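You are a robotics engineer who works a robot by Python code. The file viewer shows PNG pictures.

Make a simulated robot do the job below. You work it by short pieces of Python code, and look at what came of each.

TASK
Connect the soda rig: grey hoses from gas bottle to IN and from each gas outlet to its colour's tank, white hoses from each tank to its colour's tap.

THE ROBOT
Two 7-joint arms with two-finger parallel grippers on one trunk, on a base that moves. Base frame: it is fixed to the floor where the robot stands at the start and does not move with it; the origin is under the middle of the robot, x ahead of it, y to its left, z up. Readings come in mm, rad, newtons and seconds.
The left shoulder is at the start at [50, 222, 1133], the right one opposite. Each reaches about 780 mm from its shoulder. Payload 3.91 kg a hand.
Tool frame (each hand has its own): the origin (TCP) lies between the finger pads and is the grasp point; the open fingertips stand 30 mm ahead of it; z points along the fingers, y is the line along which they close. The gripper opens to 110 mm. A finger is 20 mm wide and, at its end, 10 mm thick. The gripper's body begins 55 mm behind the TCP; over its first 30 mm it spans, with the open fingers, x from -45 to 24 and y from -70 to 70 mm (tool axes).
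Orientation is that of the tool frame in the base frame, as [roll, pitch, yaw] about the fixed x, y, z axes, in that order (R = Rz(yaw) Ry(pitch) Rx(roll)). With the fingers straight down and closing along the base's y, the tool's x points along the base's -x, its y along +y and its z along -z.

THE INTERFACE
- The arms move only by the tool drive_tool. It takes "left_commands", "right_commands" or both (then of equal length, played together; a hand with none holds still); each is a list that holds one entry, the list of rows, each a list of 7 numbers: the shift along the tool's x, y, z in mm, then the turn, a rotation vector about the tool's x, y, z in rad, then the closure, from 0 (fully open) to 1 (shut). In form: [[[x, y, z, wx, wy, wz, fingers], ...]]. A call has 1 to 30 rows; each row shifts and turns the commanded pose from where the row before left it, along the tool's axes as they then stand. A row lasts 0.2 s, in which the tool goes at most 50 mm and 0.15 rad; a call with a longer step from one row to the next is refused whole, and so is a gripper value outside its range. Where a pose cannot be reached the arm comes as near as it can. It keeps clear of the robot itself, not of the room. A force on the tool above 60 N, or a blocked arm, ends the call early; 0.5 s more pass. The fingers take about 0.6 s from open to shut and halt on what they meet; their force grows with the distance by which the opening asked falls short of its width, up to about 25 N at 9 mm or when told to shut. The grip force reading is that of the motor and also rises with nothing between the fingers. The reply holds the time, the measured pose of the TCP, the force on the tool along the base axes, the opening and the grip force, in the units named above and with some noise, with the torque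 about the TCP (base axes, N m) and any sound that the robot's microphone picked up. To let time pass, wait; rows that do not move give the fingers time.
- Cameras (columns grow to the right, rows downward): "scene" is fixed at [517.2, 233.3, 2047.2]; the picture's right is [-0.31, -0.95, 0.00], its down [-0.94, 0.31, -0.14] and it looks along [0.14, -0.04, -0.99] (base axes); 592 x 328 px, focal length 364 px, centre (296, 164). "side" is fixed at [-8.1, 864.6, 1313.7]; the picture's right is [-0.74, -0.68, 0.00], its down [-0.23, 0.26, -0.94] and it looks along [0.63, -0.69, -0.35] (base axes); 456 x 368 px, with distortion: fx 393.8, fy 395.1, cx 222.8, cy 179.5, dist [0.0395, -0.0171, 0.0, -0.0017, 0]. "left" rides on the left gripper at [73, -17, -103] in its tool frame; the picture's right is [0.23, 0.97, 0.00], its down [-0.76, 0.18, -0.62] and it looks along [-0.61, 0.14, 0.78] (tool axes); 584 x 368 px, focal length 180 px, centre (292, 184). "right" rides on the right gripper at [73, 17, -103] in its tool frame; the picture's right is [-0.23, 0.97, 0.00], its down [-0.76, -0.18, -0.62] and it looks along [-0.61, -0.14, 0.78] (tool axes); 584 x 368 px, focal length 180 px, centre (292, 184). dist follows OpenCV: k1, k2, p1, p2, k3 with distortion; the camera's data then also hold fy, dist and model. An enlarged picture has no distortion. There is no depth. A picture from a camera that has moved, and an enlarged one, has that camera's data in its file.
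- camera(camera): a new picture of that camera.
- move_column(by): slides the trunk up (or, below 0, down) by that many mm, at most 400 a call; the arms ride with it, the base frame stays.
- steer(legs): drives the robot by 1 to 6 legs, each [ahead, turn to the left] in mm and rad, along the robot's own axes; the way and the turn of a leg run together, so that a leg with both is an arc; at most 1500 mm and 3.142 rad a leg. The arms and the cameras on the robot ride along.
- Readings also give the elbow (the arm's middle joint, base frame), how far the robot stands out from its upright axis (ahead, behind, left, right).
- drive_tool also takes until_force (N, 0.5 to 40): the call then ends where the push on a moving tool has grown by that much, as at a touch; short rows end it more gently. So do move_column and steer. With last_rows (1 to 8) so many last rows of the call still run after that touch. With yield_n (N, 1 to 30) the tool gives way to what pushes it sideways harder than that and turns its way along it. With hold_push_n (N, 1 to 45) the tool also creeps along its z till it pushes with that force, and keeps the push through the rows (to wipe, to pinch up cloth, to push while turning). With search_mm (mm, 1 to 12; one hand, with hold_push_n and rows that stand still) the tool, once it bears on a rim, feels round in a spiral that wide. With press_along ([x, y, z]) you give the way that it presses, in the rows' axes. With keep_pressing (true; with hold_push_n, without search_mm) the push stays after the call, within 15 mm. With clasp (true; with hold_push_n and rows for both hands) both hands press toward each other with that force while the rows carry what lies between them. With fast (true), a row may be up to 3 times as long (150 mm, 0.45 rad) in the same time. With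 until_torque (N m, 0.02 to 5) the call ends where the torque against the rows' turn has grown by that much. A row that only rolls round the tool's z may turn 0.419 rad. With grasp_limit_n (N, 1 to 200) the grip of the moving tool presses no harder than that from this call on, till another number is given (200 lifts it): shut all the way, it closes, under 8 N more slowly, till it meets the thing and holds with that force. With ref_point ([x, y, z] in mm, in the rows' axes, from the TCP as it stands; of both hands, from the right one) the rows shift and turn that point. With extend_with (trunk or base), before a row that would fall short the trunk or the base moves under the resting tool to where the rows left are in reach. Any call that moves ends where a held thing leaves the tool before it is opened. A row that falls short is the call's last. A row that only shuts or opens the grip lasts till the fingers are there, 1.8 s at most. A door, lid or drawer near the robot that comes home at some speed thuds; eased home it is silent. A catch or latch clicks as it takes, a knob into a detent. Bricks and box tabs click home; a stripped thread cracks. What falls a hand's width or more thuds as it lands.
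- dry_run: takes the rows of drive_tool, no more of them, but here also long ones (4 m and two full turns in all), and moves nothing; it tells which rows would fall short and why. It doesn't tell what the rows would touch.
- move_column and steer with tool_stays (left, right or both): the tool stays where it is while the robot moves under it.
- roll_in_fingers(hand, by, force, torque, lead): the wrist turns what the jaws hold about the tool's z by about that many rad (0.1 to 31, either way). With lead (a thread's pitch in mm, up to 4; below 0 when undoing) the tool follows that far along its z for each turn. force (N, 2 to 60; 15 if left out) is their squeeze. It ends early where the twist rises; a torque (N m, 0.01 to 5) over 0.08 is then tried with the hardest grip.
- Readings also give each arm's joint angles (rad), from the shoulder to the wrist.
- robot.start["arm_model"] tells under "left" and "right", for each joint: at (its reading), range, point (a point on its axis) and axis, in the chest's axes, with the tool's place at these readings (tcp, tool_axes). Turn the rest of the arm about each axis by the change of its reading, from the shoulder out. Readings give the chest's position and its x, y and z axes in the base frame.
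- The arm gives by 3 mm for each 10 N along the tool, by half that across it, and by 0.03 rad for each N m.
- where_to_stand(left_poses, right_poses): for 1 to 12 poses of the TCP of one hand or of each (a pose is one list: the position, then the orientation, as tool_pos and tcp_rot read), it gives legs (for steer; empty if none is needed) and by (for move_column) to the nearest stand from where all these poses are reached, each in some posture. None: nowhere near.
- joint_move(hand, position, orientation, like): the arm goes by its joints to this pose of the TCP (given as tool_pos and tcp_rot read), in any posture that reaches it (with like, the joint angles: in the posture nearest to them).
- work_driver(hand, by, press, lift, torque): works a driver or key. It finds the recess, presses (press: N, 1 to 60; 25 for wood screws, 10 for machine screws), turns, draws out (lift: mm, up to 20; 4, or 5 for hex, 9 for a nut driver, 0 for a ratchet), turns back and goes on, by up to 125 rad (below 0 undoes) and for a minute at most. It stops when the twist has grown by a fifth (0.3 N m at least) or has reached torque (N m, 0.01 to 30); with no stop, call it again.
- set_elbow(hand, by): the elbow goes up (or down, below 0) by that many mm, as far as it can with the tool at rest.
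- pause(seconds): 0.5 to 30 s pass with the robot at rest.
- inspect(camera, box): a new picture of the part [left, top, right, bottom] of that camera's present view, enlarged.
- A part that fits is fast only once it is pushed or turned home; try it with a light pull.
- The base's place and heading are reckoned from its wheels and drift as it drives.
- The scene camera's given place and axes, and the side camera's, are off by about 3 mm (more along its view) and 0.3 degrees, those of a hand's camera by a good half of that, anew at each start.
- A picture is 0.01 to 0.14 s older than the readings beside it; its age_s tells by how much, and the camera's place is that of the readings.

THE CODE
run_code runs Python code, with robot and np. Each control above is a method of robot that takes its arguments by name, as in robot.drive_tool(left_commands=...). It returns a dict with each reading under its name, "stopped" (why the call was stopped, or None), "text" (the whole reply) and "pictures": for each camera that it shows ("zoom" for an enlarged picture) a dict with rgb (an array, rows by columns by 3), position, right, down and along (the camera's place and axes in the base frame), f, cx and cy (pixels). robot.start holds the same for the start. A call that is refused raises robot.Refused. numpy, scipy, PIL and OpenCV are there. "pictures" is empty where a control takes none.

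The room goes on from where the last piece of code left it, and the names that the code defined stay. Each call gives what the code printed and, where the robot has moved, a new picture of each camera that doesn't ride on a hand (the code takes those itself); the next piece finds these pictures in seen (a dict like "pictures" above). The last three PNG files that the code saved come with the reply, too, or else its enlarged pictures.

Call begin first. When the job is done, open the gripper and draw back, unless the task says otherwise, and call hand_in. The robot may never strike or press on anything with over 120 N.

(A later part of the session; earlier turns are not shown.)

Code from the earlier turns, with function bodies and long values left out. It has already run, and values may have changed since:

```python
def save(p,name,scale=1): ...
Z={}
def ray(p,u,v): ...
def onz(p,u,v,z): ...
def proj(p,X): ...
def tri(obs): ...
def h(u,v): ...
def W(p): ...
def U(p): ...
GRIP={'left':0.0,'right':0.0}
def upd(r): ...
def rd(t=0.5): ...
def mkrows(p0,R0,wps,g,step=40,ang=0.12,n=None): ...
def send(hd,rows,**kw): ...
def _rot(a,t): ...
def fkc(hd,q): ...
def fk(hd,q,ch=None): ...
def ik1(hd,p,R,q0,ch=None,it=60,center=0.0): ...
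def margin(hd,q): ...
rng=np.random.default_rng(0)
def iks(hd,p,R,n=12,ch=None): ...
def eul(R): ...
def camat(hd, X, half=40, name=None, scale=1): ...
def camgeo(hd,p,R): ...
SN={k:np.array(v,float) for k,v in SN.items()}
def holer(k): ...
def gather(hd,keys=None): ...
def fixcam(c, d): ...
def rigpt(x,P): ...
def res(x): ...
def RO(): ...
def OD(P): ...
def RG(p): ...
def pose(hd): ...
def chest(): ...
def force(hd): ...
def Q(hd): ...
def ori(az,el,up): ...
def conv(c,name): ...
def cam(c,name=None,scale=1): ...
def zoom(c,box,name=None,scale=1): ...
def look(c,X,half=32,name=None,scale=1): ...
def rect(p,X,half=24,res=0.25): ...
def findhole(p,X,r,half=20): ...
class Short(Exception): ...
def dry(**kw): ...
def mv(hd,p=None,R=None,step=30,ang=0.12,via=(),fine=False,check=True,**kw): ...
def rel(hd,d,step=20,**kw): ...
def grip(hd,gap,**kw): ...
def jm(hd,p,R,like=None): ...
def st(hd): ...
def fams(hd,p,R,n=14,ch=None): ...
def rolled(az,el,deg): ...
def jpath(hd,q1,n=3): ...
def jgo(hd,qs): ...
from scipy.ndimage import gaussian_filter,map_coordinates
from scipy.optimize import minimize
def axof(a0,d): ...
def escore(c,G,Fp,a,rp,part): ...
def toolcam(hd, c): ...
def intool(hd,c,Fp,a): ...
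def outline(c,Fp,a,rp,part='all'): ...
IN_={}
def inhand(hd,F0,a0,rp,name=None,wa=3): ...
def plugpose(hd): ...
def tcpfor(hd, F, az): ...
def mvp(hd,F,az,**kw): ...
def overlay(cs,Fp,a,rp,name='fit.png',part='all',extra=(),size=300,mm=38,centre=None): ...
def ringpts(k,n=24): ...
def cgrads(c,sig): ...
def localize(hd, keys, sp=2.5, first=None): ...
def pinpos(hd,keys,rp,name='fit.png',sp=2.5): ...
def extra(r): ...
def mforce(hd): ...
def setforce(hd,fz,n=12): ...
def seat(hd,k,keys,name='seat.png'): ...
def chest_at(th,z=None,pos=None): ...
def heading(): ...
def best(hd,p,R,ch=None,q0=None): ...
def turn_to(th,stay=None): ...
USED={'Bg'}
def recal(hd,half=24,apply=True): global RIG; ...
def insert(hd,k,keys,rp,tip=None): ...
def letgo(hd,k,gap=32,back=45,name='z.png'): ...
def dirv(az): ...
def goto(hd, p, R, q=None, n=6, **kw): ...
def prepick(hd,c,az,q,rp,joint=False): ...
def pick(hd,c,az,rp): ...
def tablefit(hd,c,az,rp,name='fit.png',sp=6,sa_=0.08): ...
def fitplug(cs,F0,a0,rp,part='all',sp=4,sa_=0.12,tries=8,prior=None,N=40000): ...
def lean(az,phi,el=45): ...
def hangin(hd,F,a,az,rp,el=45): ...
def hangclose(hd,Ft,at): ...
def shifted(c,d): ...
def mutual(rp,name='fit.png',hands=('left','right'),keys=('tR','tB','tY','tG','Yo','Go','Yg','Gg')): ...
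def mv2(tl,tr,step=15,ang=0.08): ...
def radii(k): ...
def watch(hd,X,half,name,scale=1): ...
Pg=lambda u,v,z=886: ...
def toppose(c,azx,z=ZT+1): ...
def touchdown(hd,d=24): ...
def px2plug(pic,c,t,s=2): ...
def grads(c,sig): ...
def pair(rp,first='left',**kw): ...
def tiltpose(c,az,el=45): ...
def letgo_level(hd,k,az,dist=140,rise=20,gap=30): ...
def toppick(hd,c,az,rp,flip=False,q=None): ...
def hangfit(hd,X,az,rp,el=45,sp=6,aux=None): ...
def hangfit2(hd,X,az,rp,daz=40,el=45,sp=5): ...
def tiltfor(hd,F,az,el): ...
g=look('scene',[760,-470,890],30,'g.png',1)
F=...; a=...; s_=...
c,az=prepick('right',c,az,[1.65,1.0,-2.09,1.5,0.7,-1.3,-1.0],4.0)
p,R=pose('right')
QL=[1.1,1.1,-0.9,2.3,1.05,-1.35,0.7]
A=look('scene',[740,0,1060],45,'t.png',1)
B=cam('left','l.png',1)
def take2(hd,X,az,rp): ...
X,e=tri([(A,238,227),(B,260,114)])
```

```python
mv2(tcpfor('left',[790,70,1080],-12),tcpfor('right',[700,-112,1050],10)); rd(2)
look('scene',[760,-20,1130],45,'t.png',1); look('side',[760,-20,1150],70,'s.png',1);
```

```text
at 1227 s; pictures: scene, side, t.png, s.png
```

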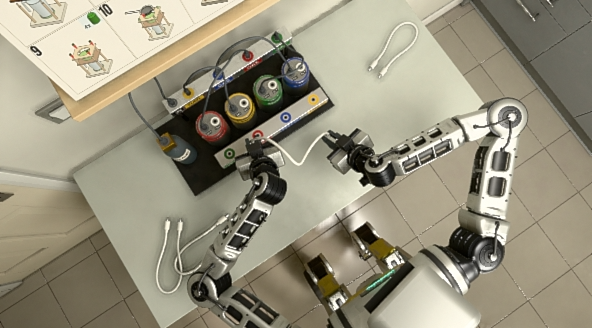

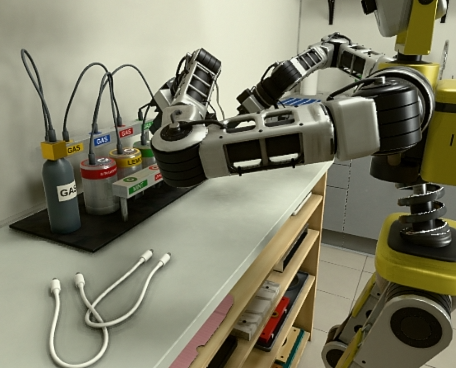

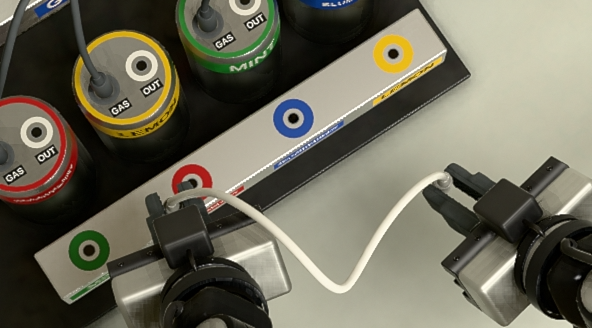

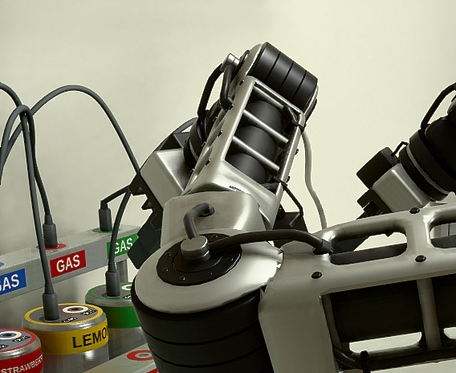

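```python
mv2(tiltfor('left',[740,90,1090],-12,82),tiltfor('right',[690,-120,1070],10,82)); rd(1)
mv2(tcpfor('left',[780,70,1080],-12),tcpfor('right',[690,-112,1050],10)); rd(2)
look('scene',[760,-20,1130],45,'t1.png',1)
mv2(tcpfor('left',[780,70,1080],-25),tcpfor('right',[690,-112,1050],45)); rd(2)
look('scene',[760,-20,1130],45,'t2.png',1);
```

```text
at 1240 s; pictures: scene, side, t1.png, t2.png
```

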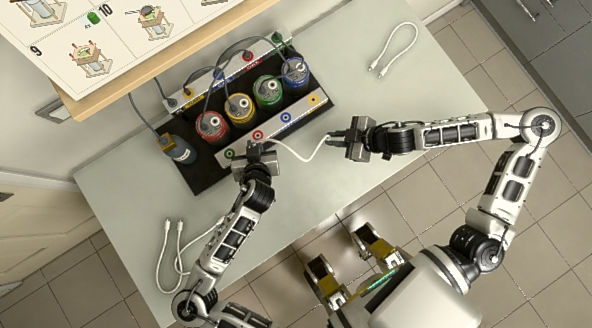

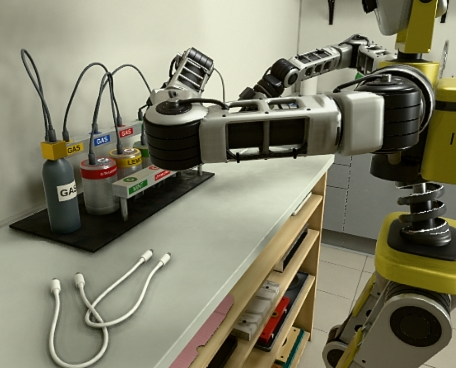

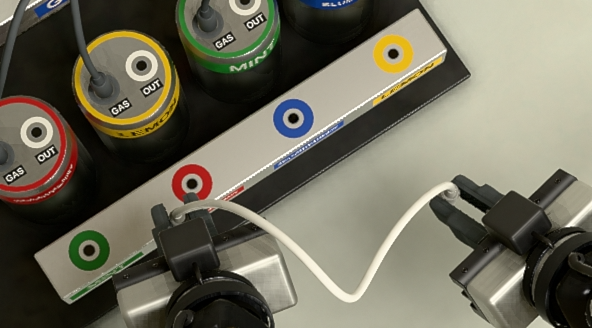

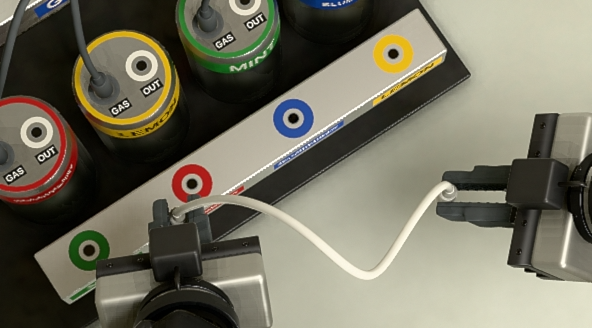

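```python
def feed(hd,k,keys,rp,tip=None):
    if tip is not None:
        rel(hd,SN[k]-tip+[0,0,8],step=8); rd(0.5)
    for i in range(3):
        tip,a=pinpos(hd,[k]+keys,rp,'f1.png',sp=1.5); e=tip-SN[k]
        if np.linalg.norm(e[:2])>6: raise Short('far off')
        if np.linalg.norm(e[:2])>0.4: rel(hd,[-e[0],-e[1],0])
        rd(0.5)
        if np.linalg.norm(e[:2])<1.5: break
    Z0[hd]=pose(hd)[0][2]-e[2]
    rows=mkrows(*pose(hd),[(pose(hd)[0]+[0,0,-e[2]-15],pose(hd)[1])],GRIP[hd],2)
    r=upd(robot.drive_tool(**{hd+'_commands':[rows]},until_force=6)); print('touch at depth %.1f'%dep(hd),r.get('heard'))
    if dep(hd)<5.5:
        look(hd,SN[k]+[0,0,10],36,'z.png',1); rel(hd,[0,0,6]); raise Short('not in hole')
Z0={}
def dep(hd): return Z0[hd]-pose(hd)[0][2]
def relax(hd,gap=18.5):
    grip(hd,gap); rd(2); g=grip(hd,0); rd(0.5); print('regrip',g,mforce(hd))
def push(hd,k):
    log=[]; snap=False
    for i in range(24):
        r=rel(hd,[0,0,-1.8],step=2); r2=rd(0.5); f=mforce(hd)
        hs=[x.get('heard') for x in(r,r2) if x.get('heard')]; snap=snap or any('snap' in x for x in hs)
        log.append('%.1f/%.0f%s'%(dep(hd),f[2],hs or ''))
        if f[2]>28 or(snap and f[2]>13): break
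        if np.linalg.norm(f[:2])>3.5: rel(hd,np.r_[f[:2]*0.25,0])
    print(' '.join(log),'lat',f[:2])
    setforce(hd,0.5); print('snap',snap,'depth %.1f'%dep(hd),mforce(hd))
    if snap: USED.add(k)
    return snap
mv2(tcpfor('left',[850,35,1075],-15),tcpfor('right',[770,-160,1060],25))
mv2(tcpfor('left',SN['Yo']+[0,0,13.3+25],-12),tcpfor('right',[800,-175,1060],25),step=10); rd(1); st('left')
tip,a=pinpos('left',['Yo','Ro','Go'],4.0,None,sp=3)
feed('left','Yo',['Ro','Go'],4.0,tip)
look('scene',[860,-60,1120],40,'t1.png',1)
relax('left')
look('scene',[860,-60,1120],40,'t2.png',1); look('left',SN['Yo']+[0,0,15],36,'z.png',1);
```

```text
left [ 909.5    29.   1090.37] az -11.0 el 44.8 xz -0.71 q [ 1.49  0.16 -1.31  1.03  0.87 -1.11  0.7 ] gap 13.7 F [ 0.62 -0.39 -0.5 ]
loc left [ 0.57 -0.9   1.22] {'Yo': 0.49, 'Ro': 0.53, 'Go': 0.95}
tip-socket [-1.33  0.41 27.58] axis [ 0.  0. -1.]
loc left [ 0.67 -0.35  0.59] {'Yo': 0.57, 'Ro': 0.55, 'Go': 0.84}
tip-socket [0.81 0.33 8.64] axis [ 0.  0. -1.]
touch at depth 6.6 None
regrip 13.7 [0.33 0.16 0.21]
at 1254 s; pictures: scene, side, t1.png, t2.png, z.png
```

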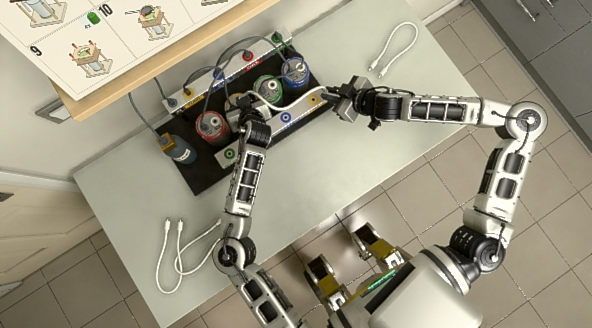

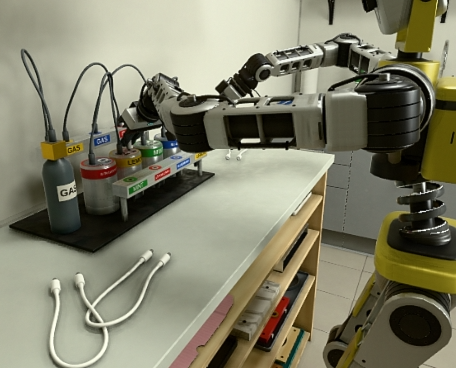

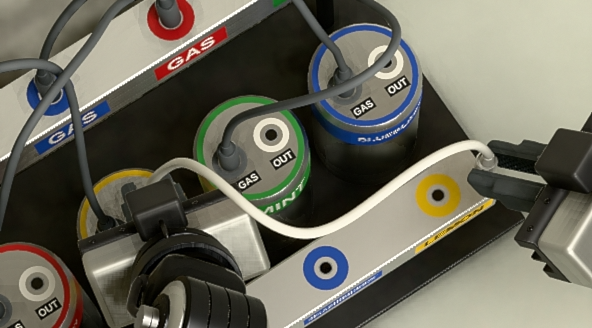

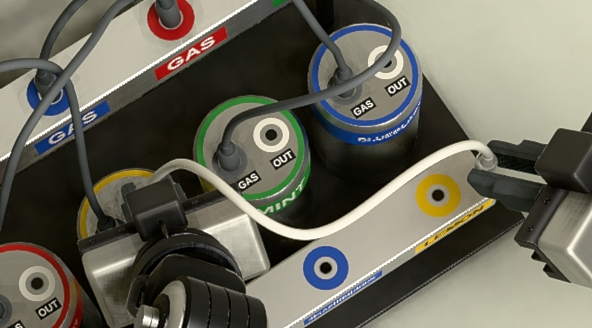

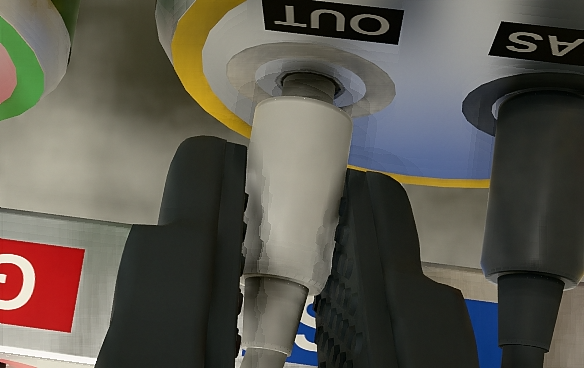

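```python
if push('left','Yo'):
    letgo_level('left','Yo',-12,130,50,gap=25); mv('left',[690,230,1180],ori(-15,45,False),step=20)
    mvp('right',SN['tY']+[0,0,13.3+25],40,step=10,fine=True); rd(1); st('right')
    tip,a=pinpos('right',['tY','tB','Bo','Go'],4.0,'fit.png',sp=3)
    look('scene',[860,-60,1120],40,'t2.png',1)
```

```text
6.6/3 6.7/5 6.8/8 7.1/9 9.6/11 9.5/12 12.6/10['snap'] 13.3/12 13.3/15 lat [-0.83  0.92]
snap True depth 13.1 [-1.08 -2.88  0.6 ]
right [ 809.48 -169.18 1056.47] az 38.9 el 42.7 xz -0.74 q [ 1.77  0.87 -1.91  1.65  1.59 -0.56  0.1 ] gap 12.6 F [-0.29  0.81  0.  ]
loc right [ 1.17 -0.14  2.  ] {'tY': 0.93, 'tB': 0.86, 'Bo': 0.85, 'Go': -0.01}
tip-socket [ 0.32 -0.32 24.5 ] axis [ 0.01  0.   -1.  ]
at 1279 s; pictures: scene, side, z.png, fit.png, t2.png
```

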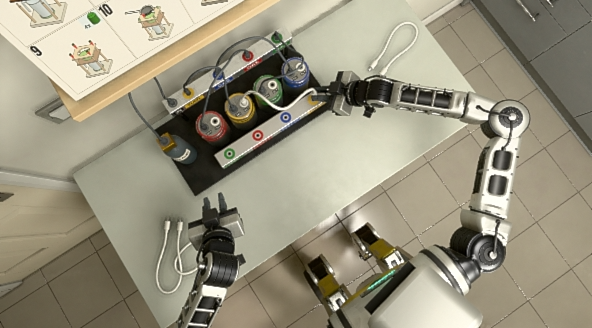

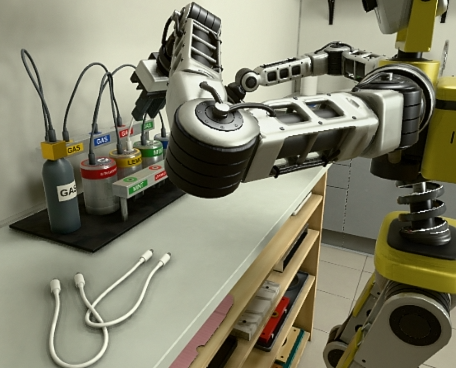

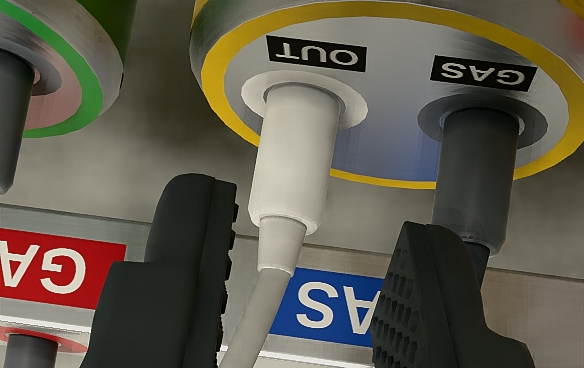

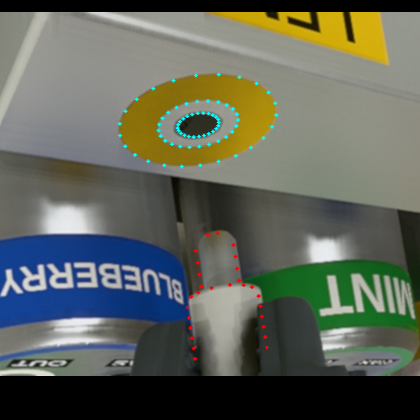

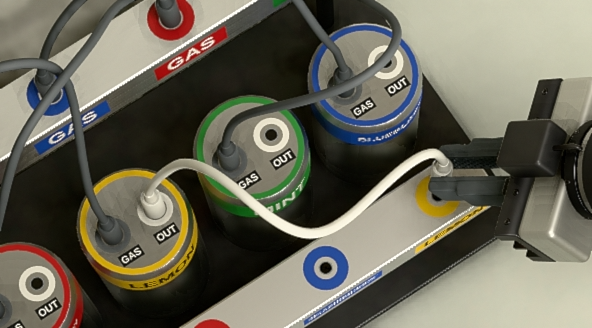

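```python
mvp('right',SN['tY']+[0,0,13.3+25],68,step=10,ang=0.06,fine=True); rd(1); st('right')
tip,a=pinpos('right',['tY','tB','tR'],4.0,None,sp=3)
feed('right','tY',['tB','tR'],4.0,tip); relax('right')
if push('right','tY'):
    letgo_level('right','tY',68,100,60,gap=30); mv('right',[680,-280,1180],ori(20,45,False),step=20)
look('scene',[860,-60,1120],45,'t2.png',1); g=look('scene',[700,380,890],42,'g.png',2)
```

```text
right [ 817.08 -177.51 1057.77] az 67.0 el 43.1 xz -0.73 q [ 1.55  0.79 -1.59  1.26  2.19 -0.94 -0.93] gap 12.6 F [ 0.62 -0.39 -0.5 ]
loc right [-0.42  1.91  1.64] {'tY': 0.94, 'tB': 0.85, 'tR': 0.79}
tip-socket [ 1.31 -0.64 25.8 ] axis [-0. -0. -1.]
loc right [0.08 2.4  1.08] {'tY': 0.9, 'tB': 0.8, 'tR': 0.68}
tip-socket [-0.09  0.5   7.11] axis [-0.  0. -1.]
touch at depth 5.0 None
Traceback (most recent call last):
  File "code111", line 4, in <module>
    feed('right','tY',['tB','tR'],4.0,tip); relax('right')
    ~~~~^^^^^^^^^^^^^^^^^^^^^^^^^^^^^^^^^^
  File "code109", line 15, in feed
    look(hd,SN[k]+[0,0,10],36,'z.png',1); rel(hd,[0,0,6]); raise Short('not in hole')
                                                           ^^^^^^^^^^^^^^^^^^^^^^^^^^
Short: not in hole
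at 1289 s; pictures: scene, side, f1.png, z.png
```

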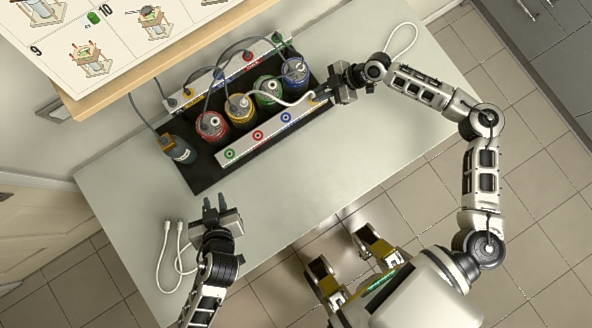

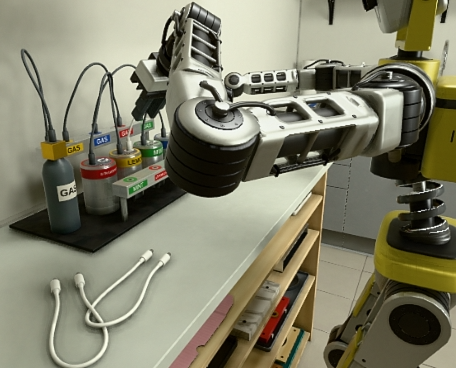

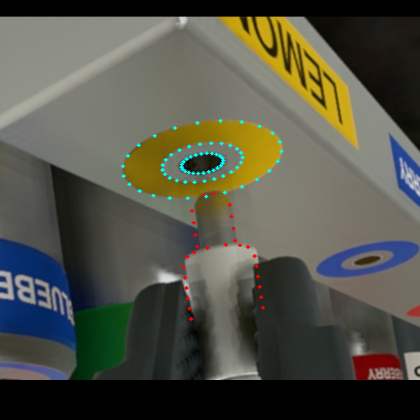

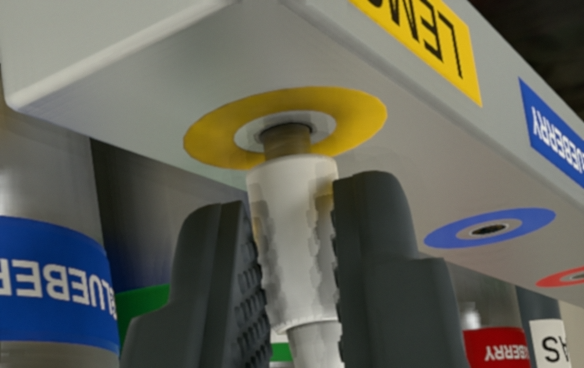

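```python
r=upd(robot.drive_tool(right_commands=[mkrows(*pose('right'),[(pose('right')[0]+[0,0,-14],pose('right')[1])],GRIP['right'],2)],until_force=6)); print(dep('right'))
assert dep('right')>4
relax('right')
if push('right','tY'):
    letgo_level('right','tY',68,100,60,gap=30); mv('right',[680,-280,1180],ori(20,45,False),step=20)
mv('left',[640,100,1200],ori(-25,45,False))
look('scene',[860,-60,1120],45,'t2.png',1); g=look('scene',[700,400,890],42,'g.png',1)
```

```text
7.286874570168493
regrip 12.7 [0.42 0.02 0.06]
7.1/3 7.1/5 7.4/7 8.1/8 8.2/11 8.6/12 10.0/13 13.9/11['snap'] 14.0/14 lat [-1.89 -1.84]
snap True depth 13.7 [ 0.44 -0.15  1.47]
at 1315 s; pictures: scene, side, z.png, t2.png, g.png
```

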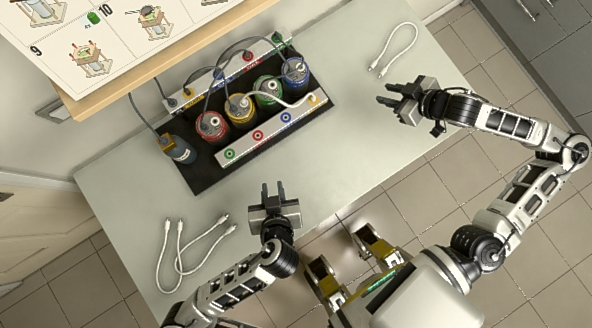

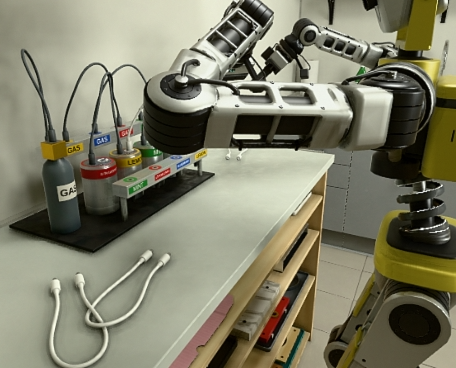

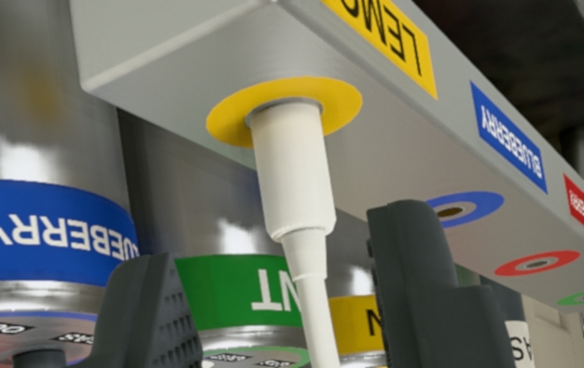

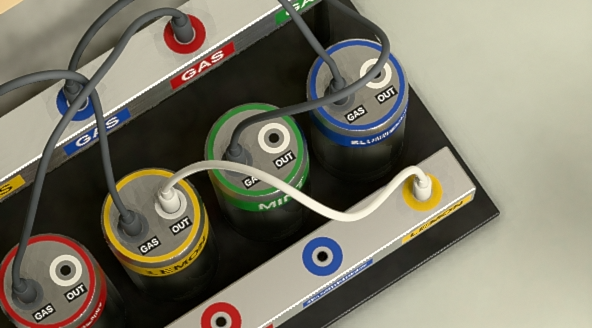

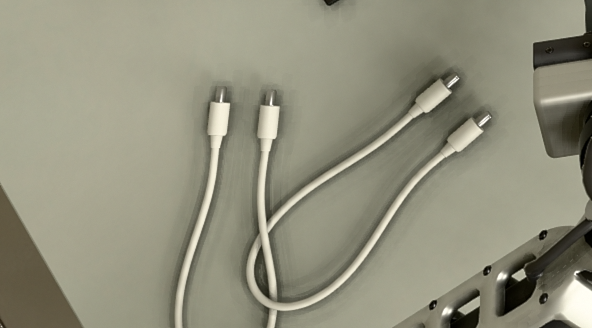

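```python
c,az=px2plug(g,(465,134),(491,113),1); print(c,az)
mv('left',[650,250,1150],ori(-10,65,False))
c,az=prepick('left',c,az,[1.3,1.2,-1.6,1.67,2.4,-0.9,1.9],4.0)
pick('left',c,az,4.0)
p,R=pose('left'); mv('left',p+[0,70,130],R,step=10); st('left')
grip('right',110); mv('right',[650,-60,1080],ori(75,45,False))
mv('left',[640,440,1170],ori(-75,42,True),step=8); st('left')
look('side',[650,430,980],110,'s1.png',1)
```

```text
[644.47 275.81 888.5 ] -84.66244691838409
left [642.71 294.39 945.67] az -85.1 el 45.3 xz 0.70 q [ 0.88  1.29 -1.12  1.66  2.16 -1.13  1.74] gap 35.8 F [ 0.11  0.38 -0.7 ]
plug [645.18 275.86 888.5 ] az -82.3 az-slope 0.02 0.89
plug [645.15 274.18 888.5 ] az -82.2 az-slope 0.02 0.86
corner z 881.1 True
gap 13.4 25.3
left [ 640.34  365.82 1065.57] az -82.6 el 44.9 xz 0.71 q [ 1.02  1.42 -0.94  1.57  2.25 -1.45  1.81] gap 13.5 F [-0.44  0.65 -1.1 ]
left [ 640.02  438.96 1167.57] az -75.0 el 42.0 xz 0.74 q [ 1.22  1.4  -0.8   1.3   2.24 -1.75  1.94] gap 13.5 F [-0.91 -0.26 -0.3 ]
at 1343 s; pictures: scene, side, fit.png, f2.png, s1.png
```

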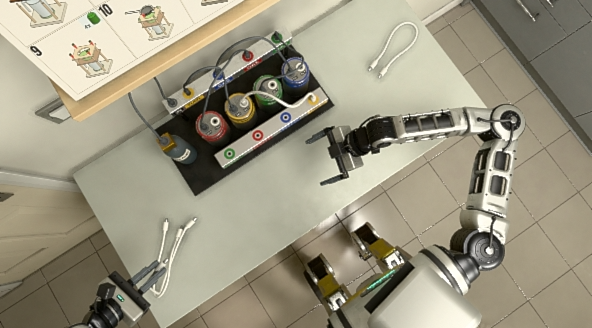

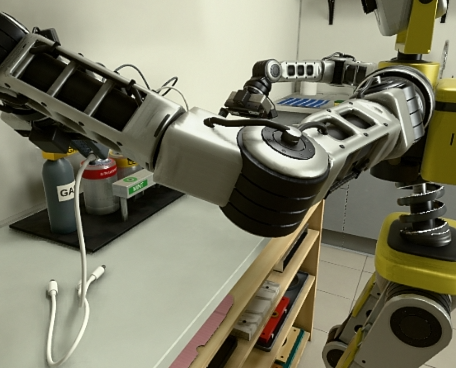

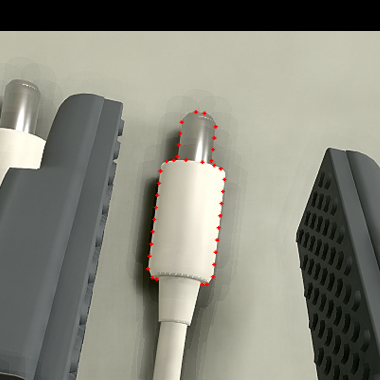

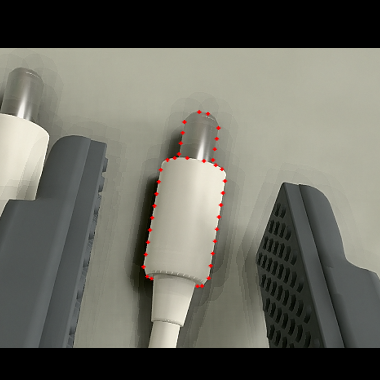

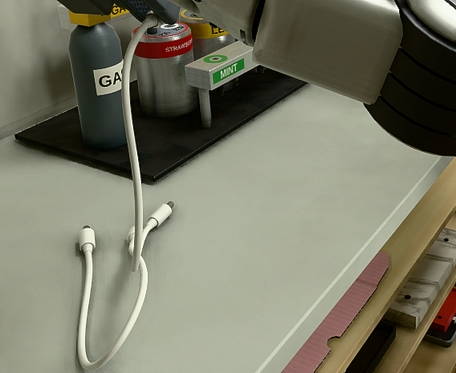

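```python
mv('left',[660,400,1250],ori(-70,35,True),step=6,ang=0.04)
look('side',[680,430,960],80,'s1.png',1)
mv('left',[660,380,1340],ori(-70,28,True),step=6,ang=0.04); st('left')
look('side',[680,430,960],80,'s2.png',1);
```

```text
left [ 660.5   380.22 1339.77] az -69.6 el 27.9 xz 0.88 q [ 1.65  1.16 -0.75  1.19  2.26 -1.79  2.4 ] gap 13.5 F [-0.24 -1.18 -0.7 ]
at 1351 s; pictures: scene, side, s1.png, s2.png
```

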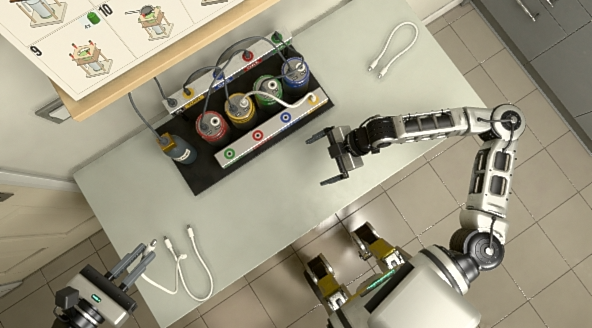

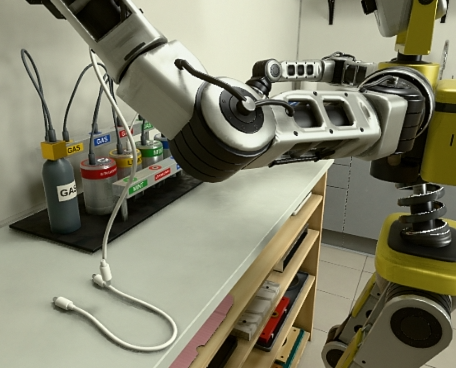

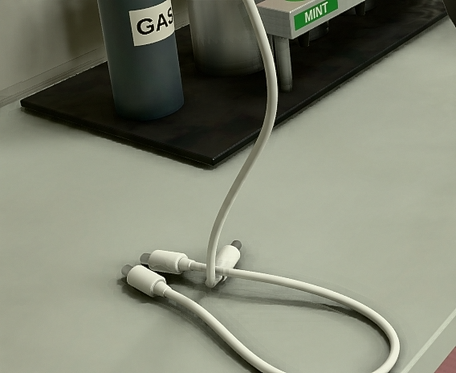

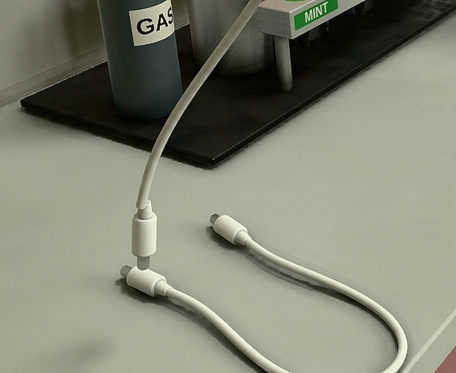

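```python
mv('right',[640,-260,1100],ori(30,45,False))
via=[([640,250,1340],ori(-100,50,True)),([620,150,1335],ori(-150,85,True)),([610,110,1335],ori(-20,82,False)),([640,100,1340],ori(-55,75,False))]
mv('left',[700,90,1350],lean(0,-55),via=via,step=12,ang=0.07); rd(3); st('left')
mv('right',[660,-150,1090],ori(40,45,False)); st('right')
A=look('scene',[740,0,1060],45,'t.png',1); B=cam('right','l.png',1)
```

```text
left [ 700.36   90.55 1349.07] az 39.3 el 23.8 xz -0.40 q [ 2.54  0.13 -1.94  1.58  1.43 -1.81  0.69] gap 13.4 F [-0.45 -0.49 -1.1 ]
right [ 658.41 -148.88 1091.47] az 40.5 el 45.1 xz -0.71 q [ 1.64  1.16 -1.55  2.27  1.29 -0.91  0.54] gap 110.0 F [-0.55 -0.47 -0.5 ]
at 1380 s; pictures: scene, side, t.png, l.png
```

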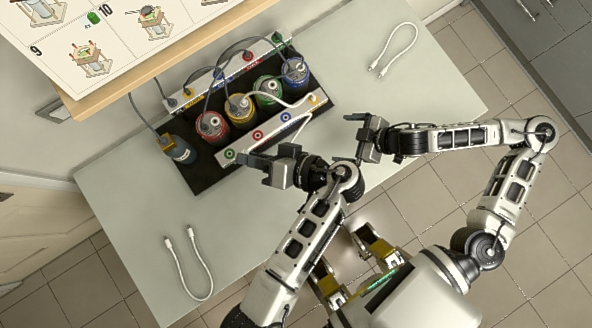

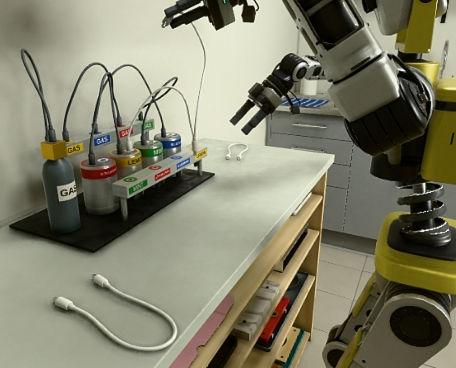

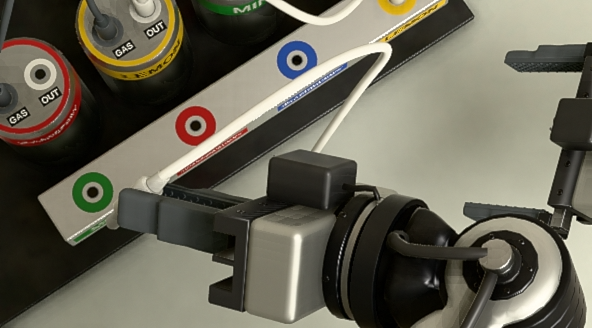

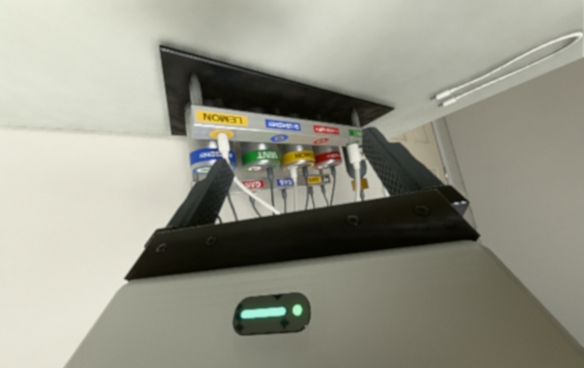

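```python
sdv=conv(seen['side'],'side'); X,e=tri([(sdv,196,154),(B,354,153)]); print(X,e)
take2('right',X,15,4.0); pair(4.0,first='right',keys=('tR','tB','tG','Ro','Go'))
look('scene',[800,0,1150],50,'t.png',1);
```

```text
[ 722.29   11.99 1038.23] [9.7, 9.7]
hang [ 725.45    7.31 1037.55] [(array([ 721.97,    8.26, 1038.35]), np.float64(0.67)), (array([ 720.88,    5.15, 1038.58]), np.float64(0.87))] [0.1, 0.1]
in [-2.03 -0.54 -0.53] [15.61 -0.75 31.18] [ 0.72 -0.    0.7 ] 0.69 clear 4.8
gap 13.4
loc left [-1.42 -0.34  2.17] {'tR': 0.99, 'tB': 0.91, 'tG': 0.78, 'Ro': 0.96, 'Go': 0.87}
loc right [0.31 0.02 1.53] {'tR': 0.94, 'tB': 0.95, 'tG': 0.88, 'Ro': 0.88, 'Go': 0.85}
left in hand [ 8.17  0.26 37.19] [ 0.7  -0.09  0.71] angle 45.5 0.54 0.69 clear 3.8 dis [ 0.12  0.17 -0.35]
right in hand [17.35  0.1  30.87] [ 0.71 -0.    0.7 ] angle 44.7 0.87 0.82 clear 5.8 dis [-0.15  0.25  0.18]
at 1422 s; pictures: scene, side, f2.png, fit.png, t.png
```

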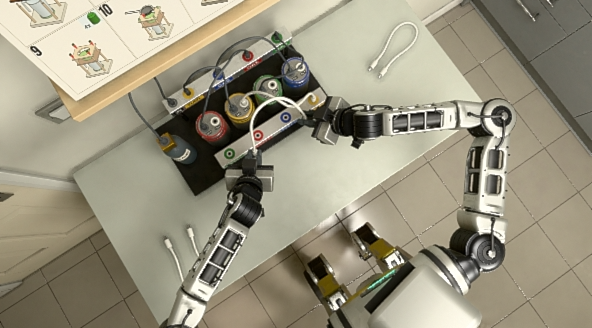

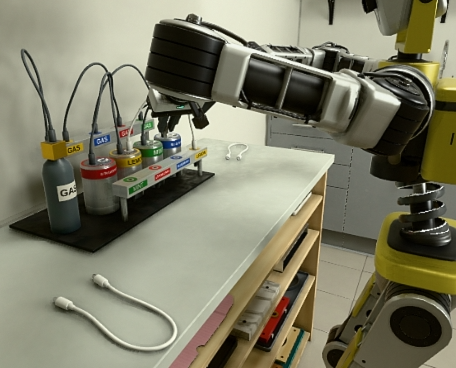

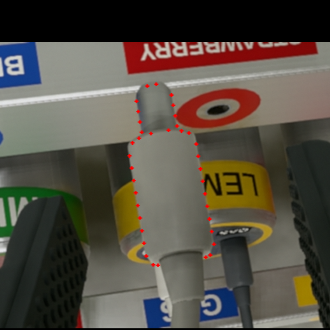

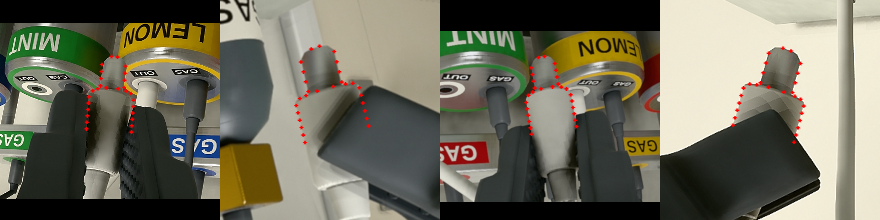

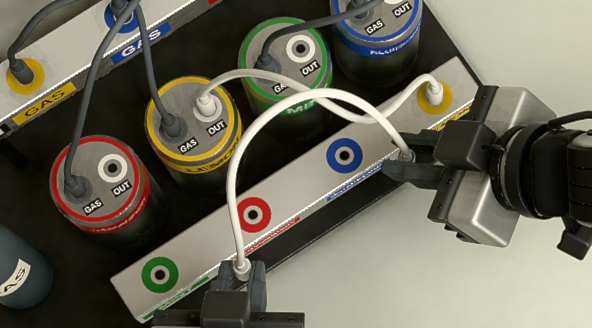

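```python
def ownfix(hd,rp):
    F0,A0=plugpose(hd); v=look(hd,F0-6*A0,36); p,R=toolcam(hd,v); F0,A0=p+R@IN_[hd][0],R@IN_[hd][1]; y=R[:,1]; n=np.cross(y,A0)
    F,b,s_=fitplug([v],F0,A0,rp,'front',sp=0.7,sa_=0.01,tries=4,prior=lambda F,b:0.3*(n@(F-F0))**2+100*(n@b)**2+20*(y@b)**2)
    Ft,at=intool(hd,v,F,b); print('own',Ft,at,round(s_,2))
    if s_>0.5: IN_[hd]=(Ft,at)
IN_['left']=(np.array([8.17,0,37.19]),np.array([0.701,0,0.713]))
mv2(tcpfor('left',[840,130,1080],-8),tcpfor('right',[750,-60,1070],15))
mv2(tcpfor('left',SN['Ro']+[0,0,13.3+25],-5),tcpfor('right',[750,-50,1060],15),step=10); rd(1); st('left')
ownfix('left',4.0)
tip,a=pinpos('left',['Ro','Rg','Yo','Yg'],4.0,'fit.png',sp=3); look('scene',[850,50,1150],50,'t.png',1);
```

```text
left [ 903.79  126.47 1087.17] az -5.3 el 45.1 xz -0.71 q [ 1.82  0.41 -1.92  1.23  1.25 -0.87  0.96] gap 13.4 F [-0.21 -0.36 -0.1 ]
own [ 8.18 -0.18 37.26] [ 0.7  -0.01  0.71] 0.45
loc left [ 0.72 -0.19 -0.36] {'Ro': 0.47, 'Rg': 0.42, 'Yo': 0.4, 'Yg': 0.42}
tip-socket [ 1.48 -1.16 26.51] axis [ 0.01 -0.   -1.  ]
at 1427 s; pictures: scene, side, fit.png, t.png
```

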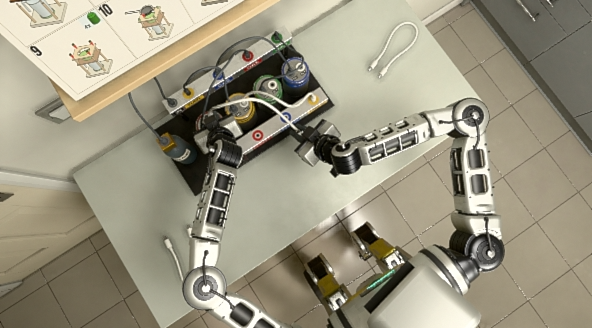

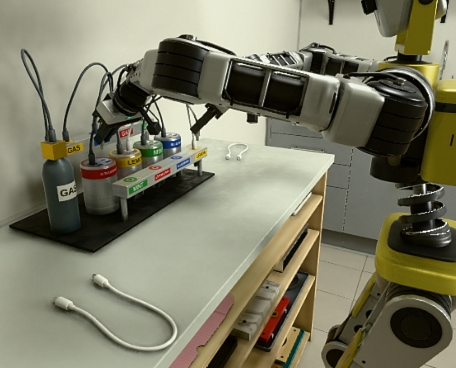

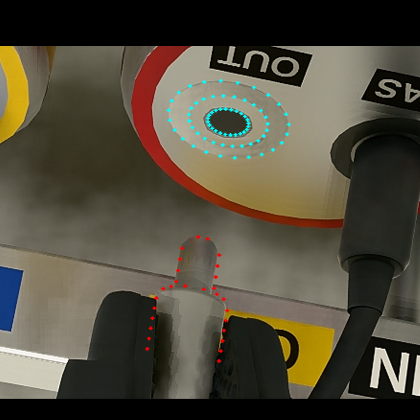

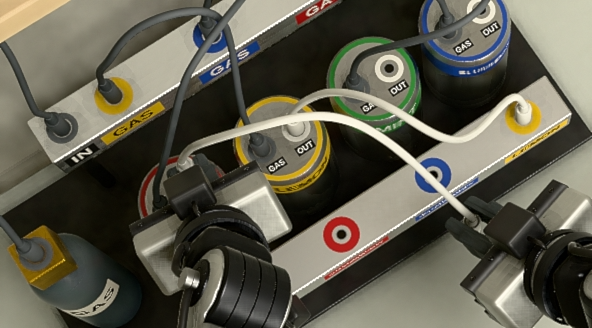

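```python
TK={'T'+k:np.array([922.5,v,1017.]) for k,v in zip('RYGB',(144,44,-56,-156))}
z=Z['t']; z=conv(z,'scene')
for k in('TR','TG'):
    im,G_,uv=rect(z,TK[k]+[0,0.4,0],46,0.2); rr=np.linalg.norm(G_-TK[k]-[0,0.4,0],axis=2)
    pr=np.array([im[(rr>=r)&(rr<r+0.2)].mean(0) for r in np.arange(30,45,0.2)]); g_=np.linalg.norm(np.gradient(pr,axis=0),axis=1)
    pk=[(round(30.1+0.2*i,2),round(float(g_[i]),1)) for i in range(1,len(g_)-1) if g_[i]>g_[i-1] and g_[i]>=g_[i+1] and g_[i]>3]; print(k,pk)
```

```text
TR [(32.1, 3.1), (32.5, 3.8), (34.7, 11.7), (37.7, 7.6), (39.9, 7.4), (40.9, 7.2)]
TG [(34.7, 9.3), (37.5, 4.4), (39.7, 7.8), (40.7, 6.6)]
at 1427 s; pictures: none, as the robot has not moved
```

```python
SA=dict(SN); SA.update(TK)
def ringpts(k,n=24):
    if k in TK: n=60; rs=[34.7]
    else: rs=radii(k)
    t=np.arange(n)*2*np.pi/n; e=np.stack([np.cos(t),np.sin(t),0*t],1); tn=np.stack([-np.sin(t),np.cos(t),0*t],1)
    return np.vstack([SA[k]+r*e for r in rs]),np.vstack([tn]*len(rs))
def localize(hd,keys,sp=2.5,first=None):
    g=camgeo(hd,*pose(hd)); V=[]
    for k in keys:
        u,v=proj(g,SA[k])
        if 25<u<560 and 8<v<190 and (SA[k]-g['position'])@g['along']>40: V.append((k,look(hd,SA[k],48 if k in TK else 36)))
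    def mk(smm):
        D=[(c,cgrads(c,max(0.8,0.6*smm*c['f']/np.linalg.norm(SA[k]-c['position']))),*ringpts(k)) for k,c in V]
        def f(d,each=False):
            s=[]
            for c,G,P,Tn in D:
                uv=proj(c,P-d); t=proj(c,P-d+0.3*Tn)-uv; t/=np.linalg.norm(t,axis=1)[:,None]; co=uv[:,::-1].T
                gx=np.array([map_coordinates(a,co,order=1) for a in G[0]]); gy=np.array([map_coordinates(a,co,order=1) for a in G[1]])
                gn=np.sqrt(((gx*t[:,1]-gy*t[:,0])**2).mean(0))-0.7*np.sqrt(((gx*t[:,0]+gy*t[:,1])**2).mean(0)); s.append(np.tanh(gn/0.6).mean())
            return np.array(s) if each else -np.mean(s)+2e-4*(d@d)
        return f
    nm=lambda f,x,d,it: minimize(f,x,method='Nelder-Mead',options=dict(initial_simplex=x+np.vstack([np.zeros(3),np.eye(3)*d]),maxfev=it,xatol=0.02,fatol=1e-5))
    f=mk(1.0); X=np.vstack([np.zeros(3),rng.normal(size=(int(60*sp),3))*[sp,sp,1.2]]); s=[f(x) for x in X]
    rs=sorted([nm(f,X[i],1,70) for i in np.argsort(s)[:5]],key=lambda r:r.fun)
    f=mk(0.35); r=sorted([nm(f,r.x,0.5,100) for r in rs[:2]],key=lambda r:r.fun)[0]
    print('loc',hd,r.x,dict(zip([k for k,_ in V],np.round(f(r.x,True),2).tolist())))
    return r.x,V
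def feed(hd,k,keys,rp,tip=None):
    if tip is not None:
        rel(hd,SN[k]-tip+[0,0,8],step=8); rd(0.5)
    for i in range(3):
        tip,a=pinpos(hd,[k]+keys,rp,'f1.png',sp=1.5); e=tip-SN[k]
        if np.linalg.norm(e[:2])>6: raise Short('far off')
        if np.linalg.norm(e[:2])>0.4: rel(hd,[-e[0],-e[1],0])
        rd(0.5)
        if np.linalg.norm(e[:2])<1.5: break
    Z0[hd]=pose(hd)[0][2]-e[2]
    rows=mkrows(*pose(hd),[(pose(hd)[0]+[0,0,-e[2]-15],pose(hd)[1])],GRIP[hd],2)
    r=upd(robot.drive_tool(**{hd+'_commands':[rows]},until_force=6)); print('touch at depth %.1f'%dep(hd),r.get('heard'))
    if dep(hd)<4.2:
        look(hd,SN[k]+[0,0,10],36,'z.png',1); rel(hd,[0,0,6]); raise Short('not in hole')
tip,a=pinpos('left',['Ro','TR','TY','Rg'],4.0,None,sp=2)
feed('left','Ro',['TR','TY','Rg'],4.0,tip)
if push('left','Ro'):
    letgo_level('left','Ro',-5,130,50,gap=25); mv('left',[690,300,1180],ori(-10,45,False),step=20)
    mvp('right',SN['tR']+[0,0,13.3+25],20,via=[tcpfor('right',[770,25,1035],20)],step=10,fine=True); rd(1); st('right')
    tip,a=pinpos('right',['tR','tB','tG'],4.0,'fit.png',sp=3)
    look('scene',[860,30,1120],45,'t2.png',1)
```

```text
loc left [ 0.28 -0.18 -0.16] {'Ro': 0.49, 'TR': 0.85, 'TY': 0.69, 'Rg': 0.42}
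tip-socket [ 1.04 -1.15 26.71] axis [ 0.01 -0.   -1.  ]
loc left [0.48 0.36 1.21] {'Ro': 0.57, 'TR': 0.79, 'TY': 0.66, 'Rg': 0.44}
tip-socket [-0.01  0.06  7.72] axis [ 0.    0.01 -1.  ]
touch at depth 8.6 None
8.5/3 8.6/6 9.1/8 8.1/9 8.6/10 10.3/12 12.6/10['snap'] 13.9/11 13.9/13 14.1/17 lat [-2.43  2.36]
snap True depth 13.6 [0.21 0.19 1.16]
right [ 816.61   39.98 1059.97] az 19.8 el 44.9 xz -0.71 q [ 1.63  0.22 -1.65  1.44  0.96 -1.05  1.07] gap 13.4 F [ 0.73 -0.73 -0.4 ]
loc right [1.05 0.09 1.02] {'tR': 0.95, 'tB': 0.91, 'tG': 0.88}
tip-socket [ 1.13 -0.91 25.93] axis [-0. -0. -1.]
at 1458 s; pictures: scene, side, z.png, fit.png, t2.png
```

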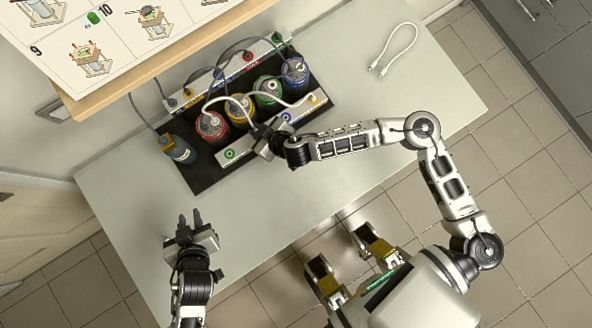

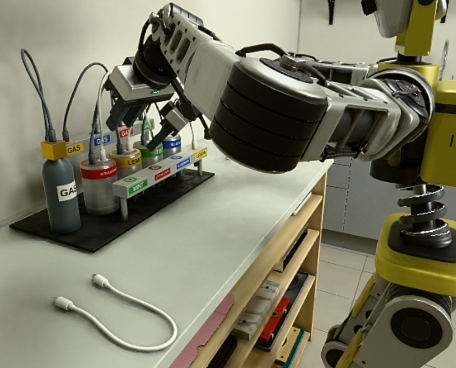

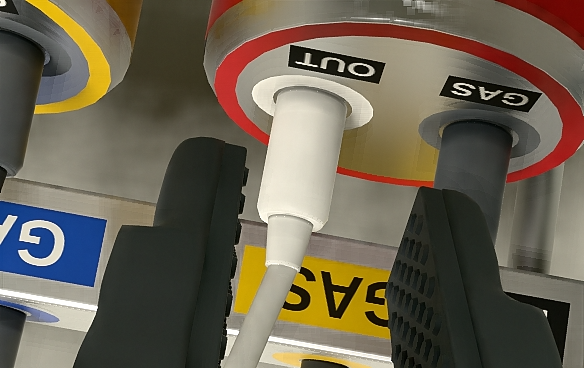

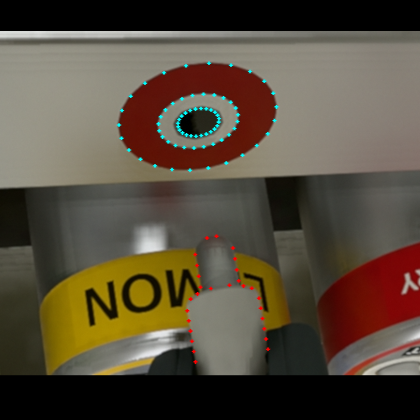

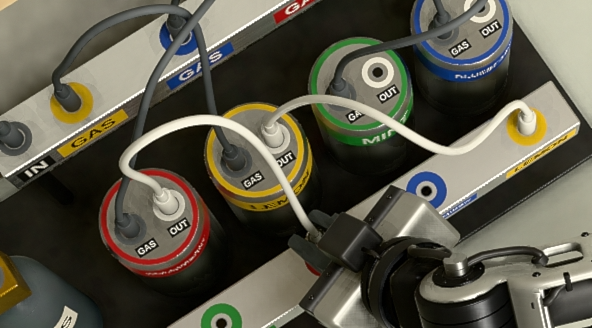

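```python
feed('right','tR',['tB','tG'],4.0,tip)
if push('right','tR'):
    letgo_level('right','tR',20,110,60,gap=30); mv('right',[660,-200,1150],ori(30,45,False),step=20)
mv('left',[640,100,1200],ori(-25,45,False))
look('scene',[860,0,1120],55,'t2.png',1); g=look('scene',[680,400,890],36,'g.png',1)
```

```text
loc right [ 0.95 -0.87  1.51] {'tR': 0.92, 'tB': 0.86, 'tG': 0.82}
tip-socket [0.11 0.   7.19] axis [-0. -0. -1.]
touch at depth 7.1 None
7.1/3 7.2/6 8.0/8 8.5/10 9.1/12 9.6/13 13.2/10['snap'] 13.3/13 13.3/16 lat [-0.94 -2.08]
snap True depth 13.2 [ 1.61  2.06 -0.09]
at 1485 s; pictures: scene, side, z.png, t2.png, g.png
```

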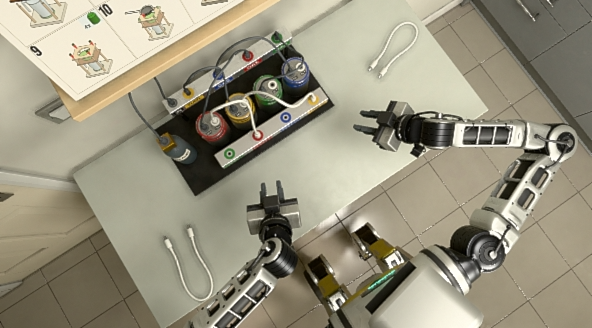

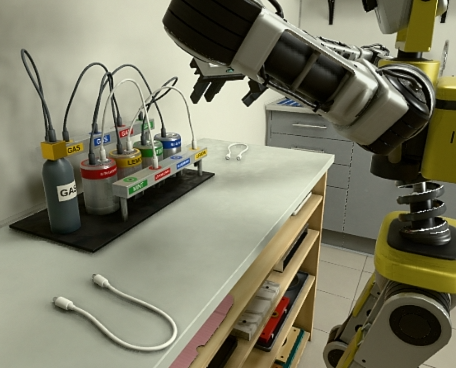

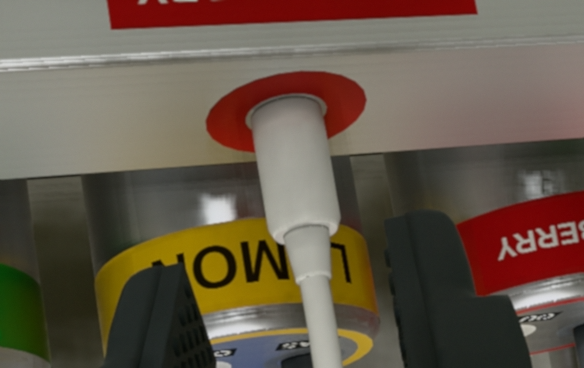

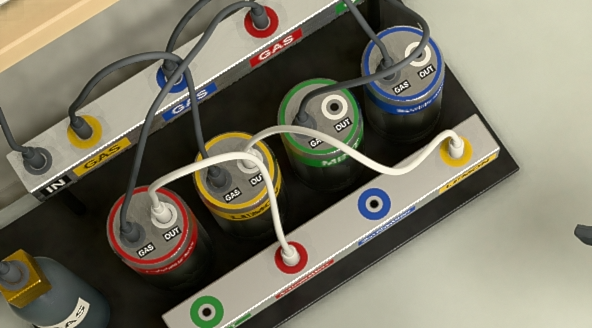

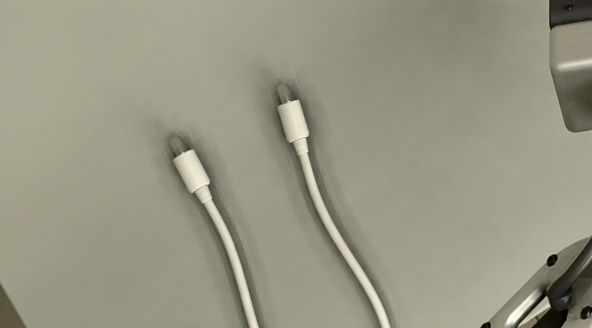

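```python
c,az=px2plug(g,(294,121),(282,84),1); print(c,az)
p,R=tiltpose(c,az); F=fams('left',p,R); print(F); print(fams('left',p+[0,0,150],R))
```

```text
[705.34 385.03 888.5 ] -13.349718838183685
[[ 0.44  1.45 -0.9   1.89 -2.21  0.43  0.5 ]
 [ 0.78  1.47 -1.27  1.89  0.89 -0.39 -2.57]
 [ 1.66 -0.17  2.23  1.89 -0.72 -1.37  0.86]]
[[ 0.96  1.62 -1.    2.04 -1.77  0.76  0.29]
 [ 2.13 -0.21  2.14  2.04  2.    1.29 -2.14]
 [ 1.02  1.62 -1.06  2.04  1.37 -0.76 -2.85]
 [ 2.06 -0.25  2.07  2.04 -1.1  -1.37  1.04]
 [ 0.42  0.39  0.5   2.04  0.69 -1.88  2.79]]
at 1485 s; pictures: none, as the robot has not moved
```

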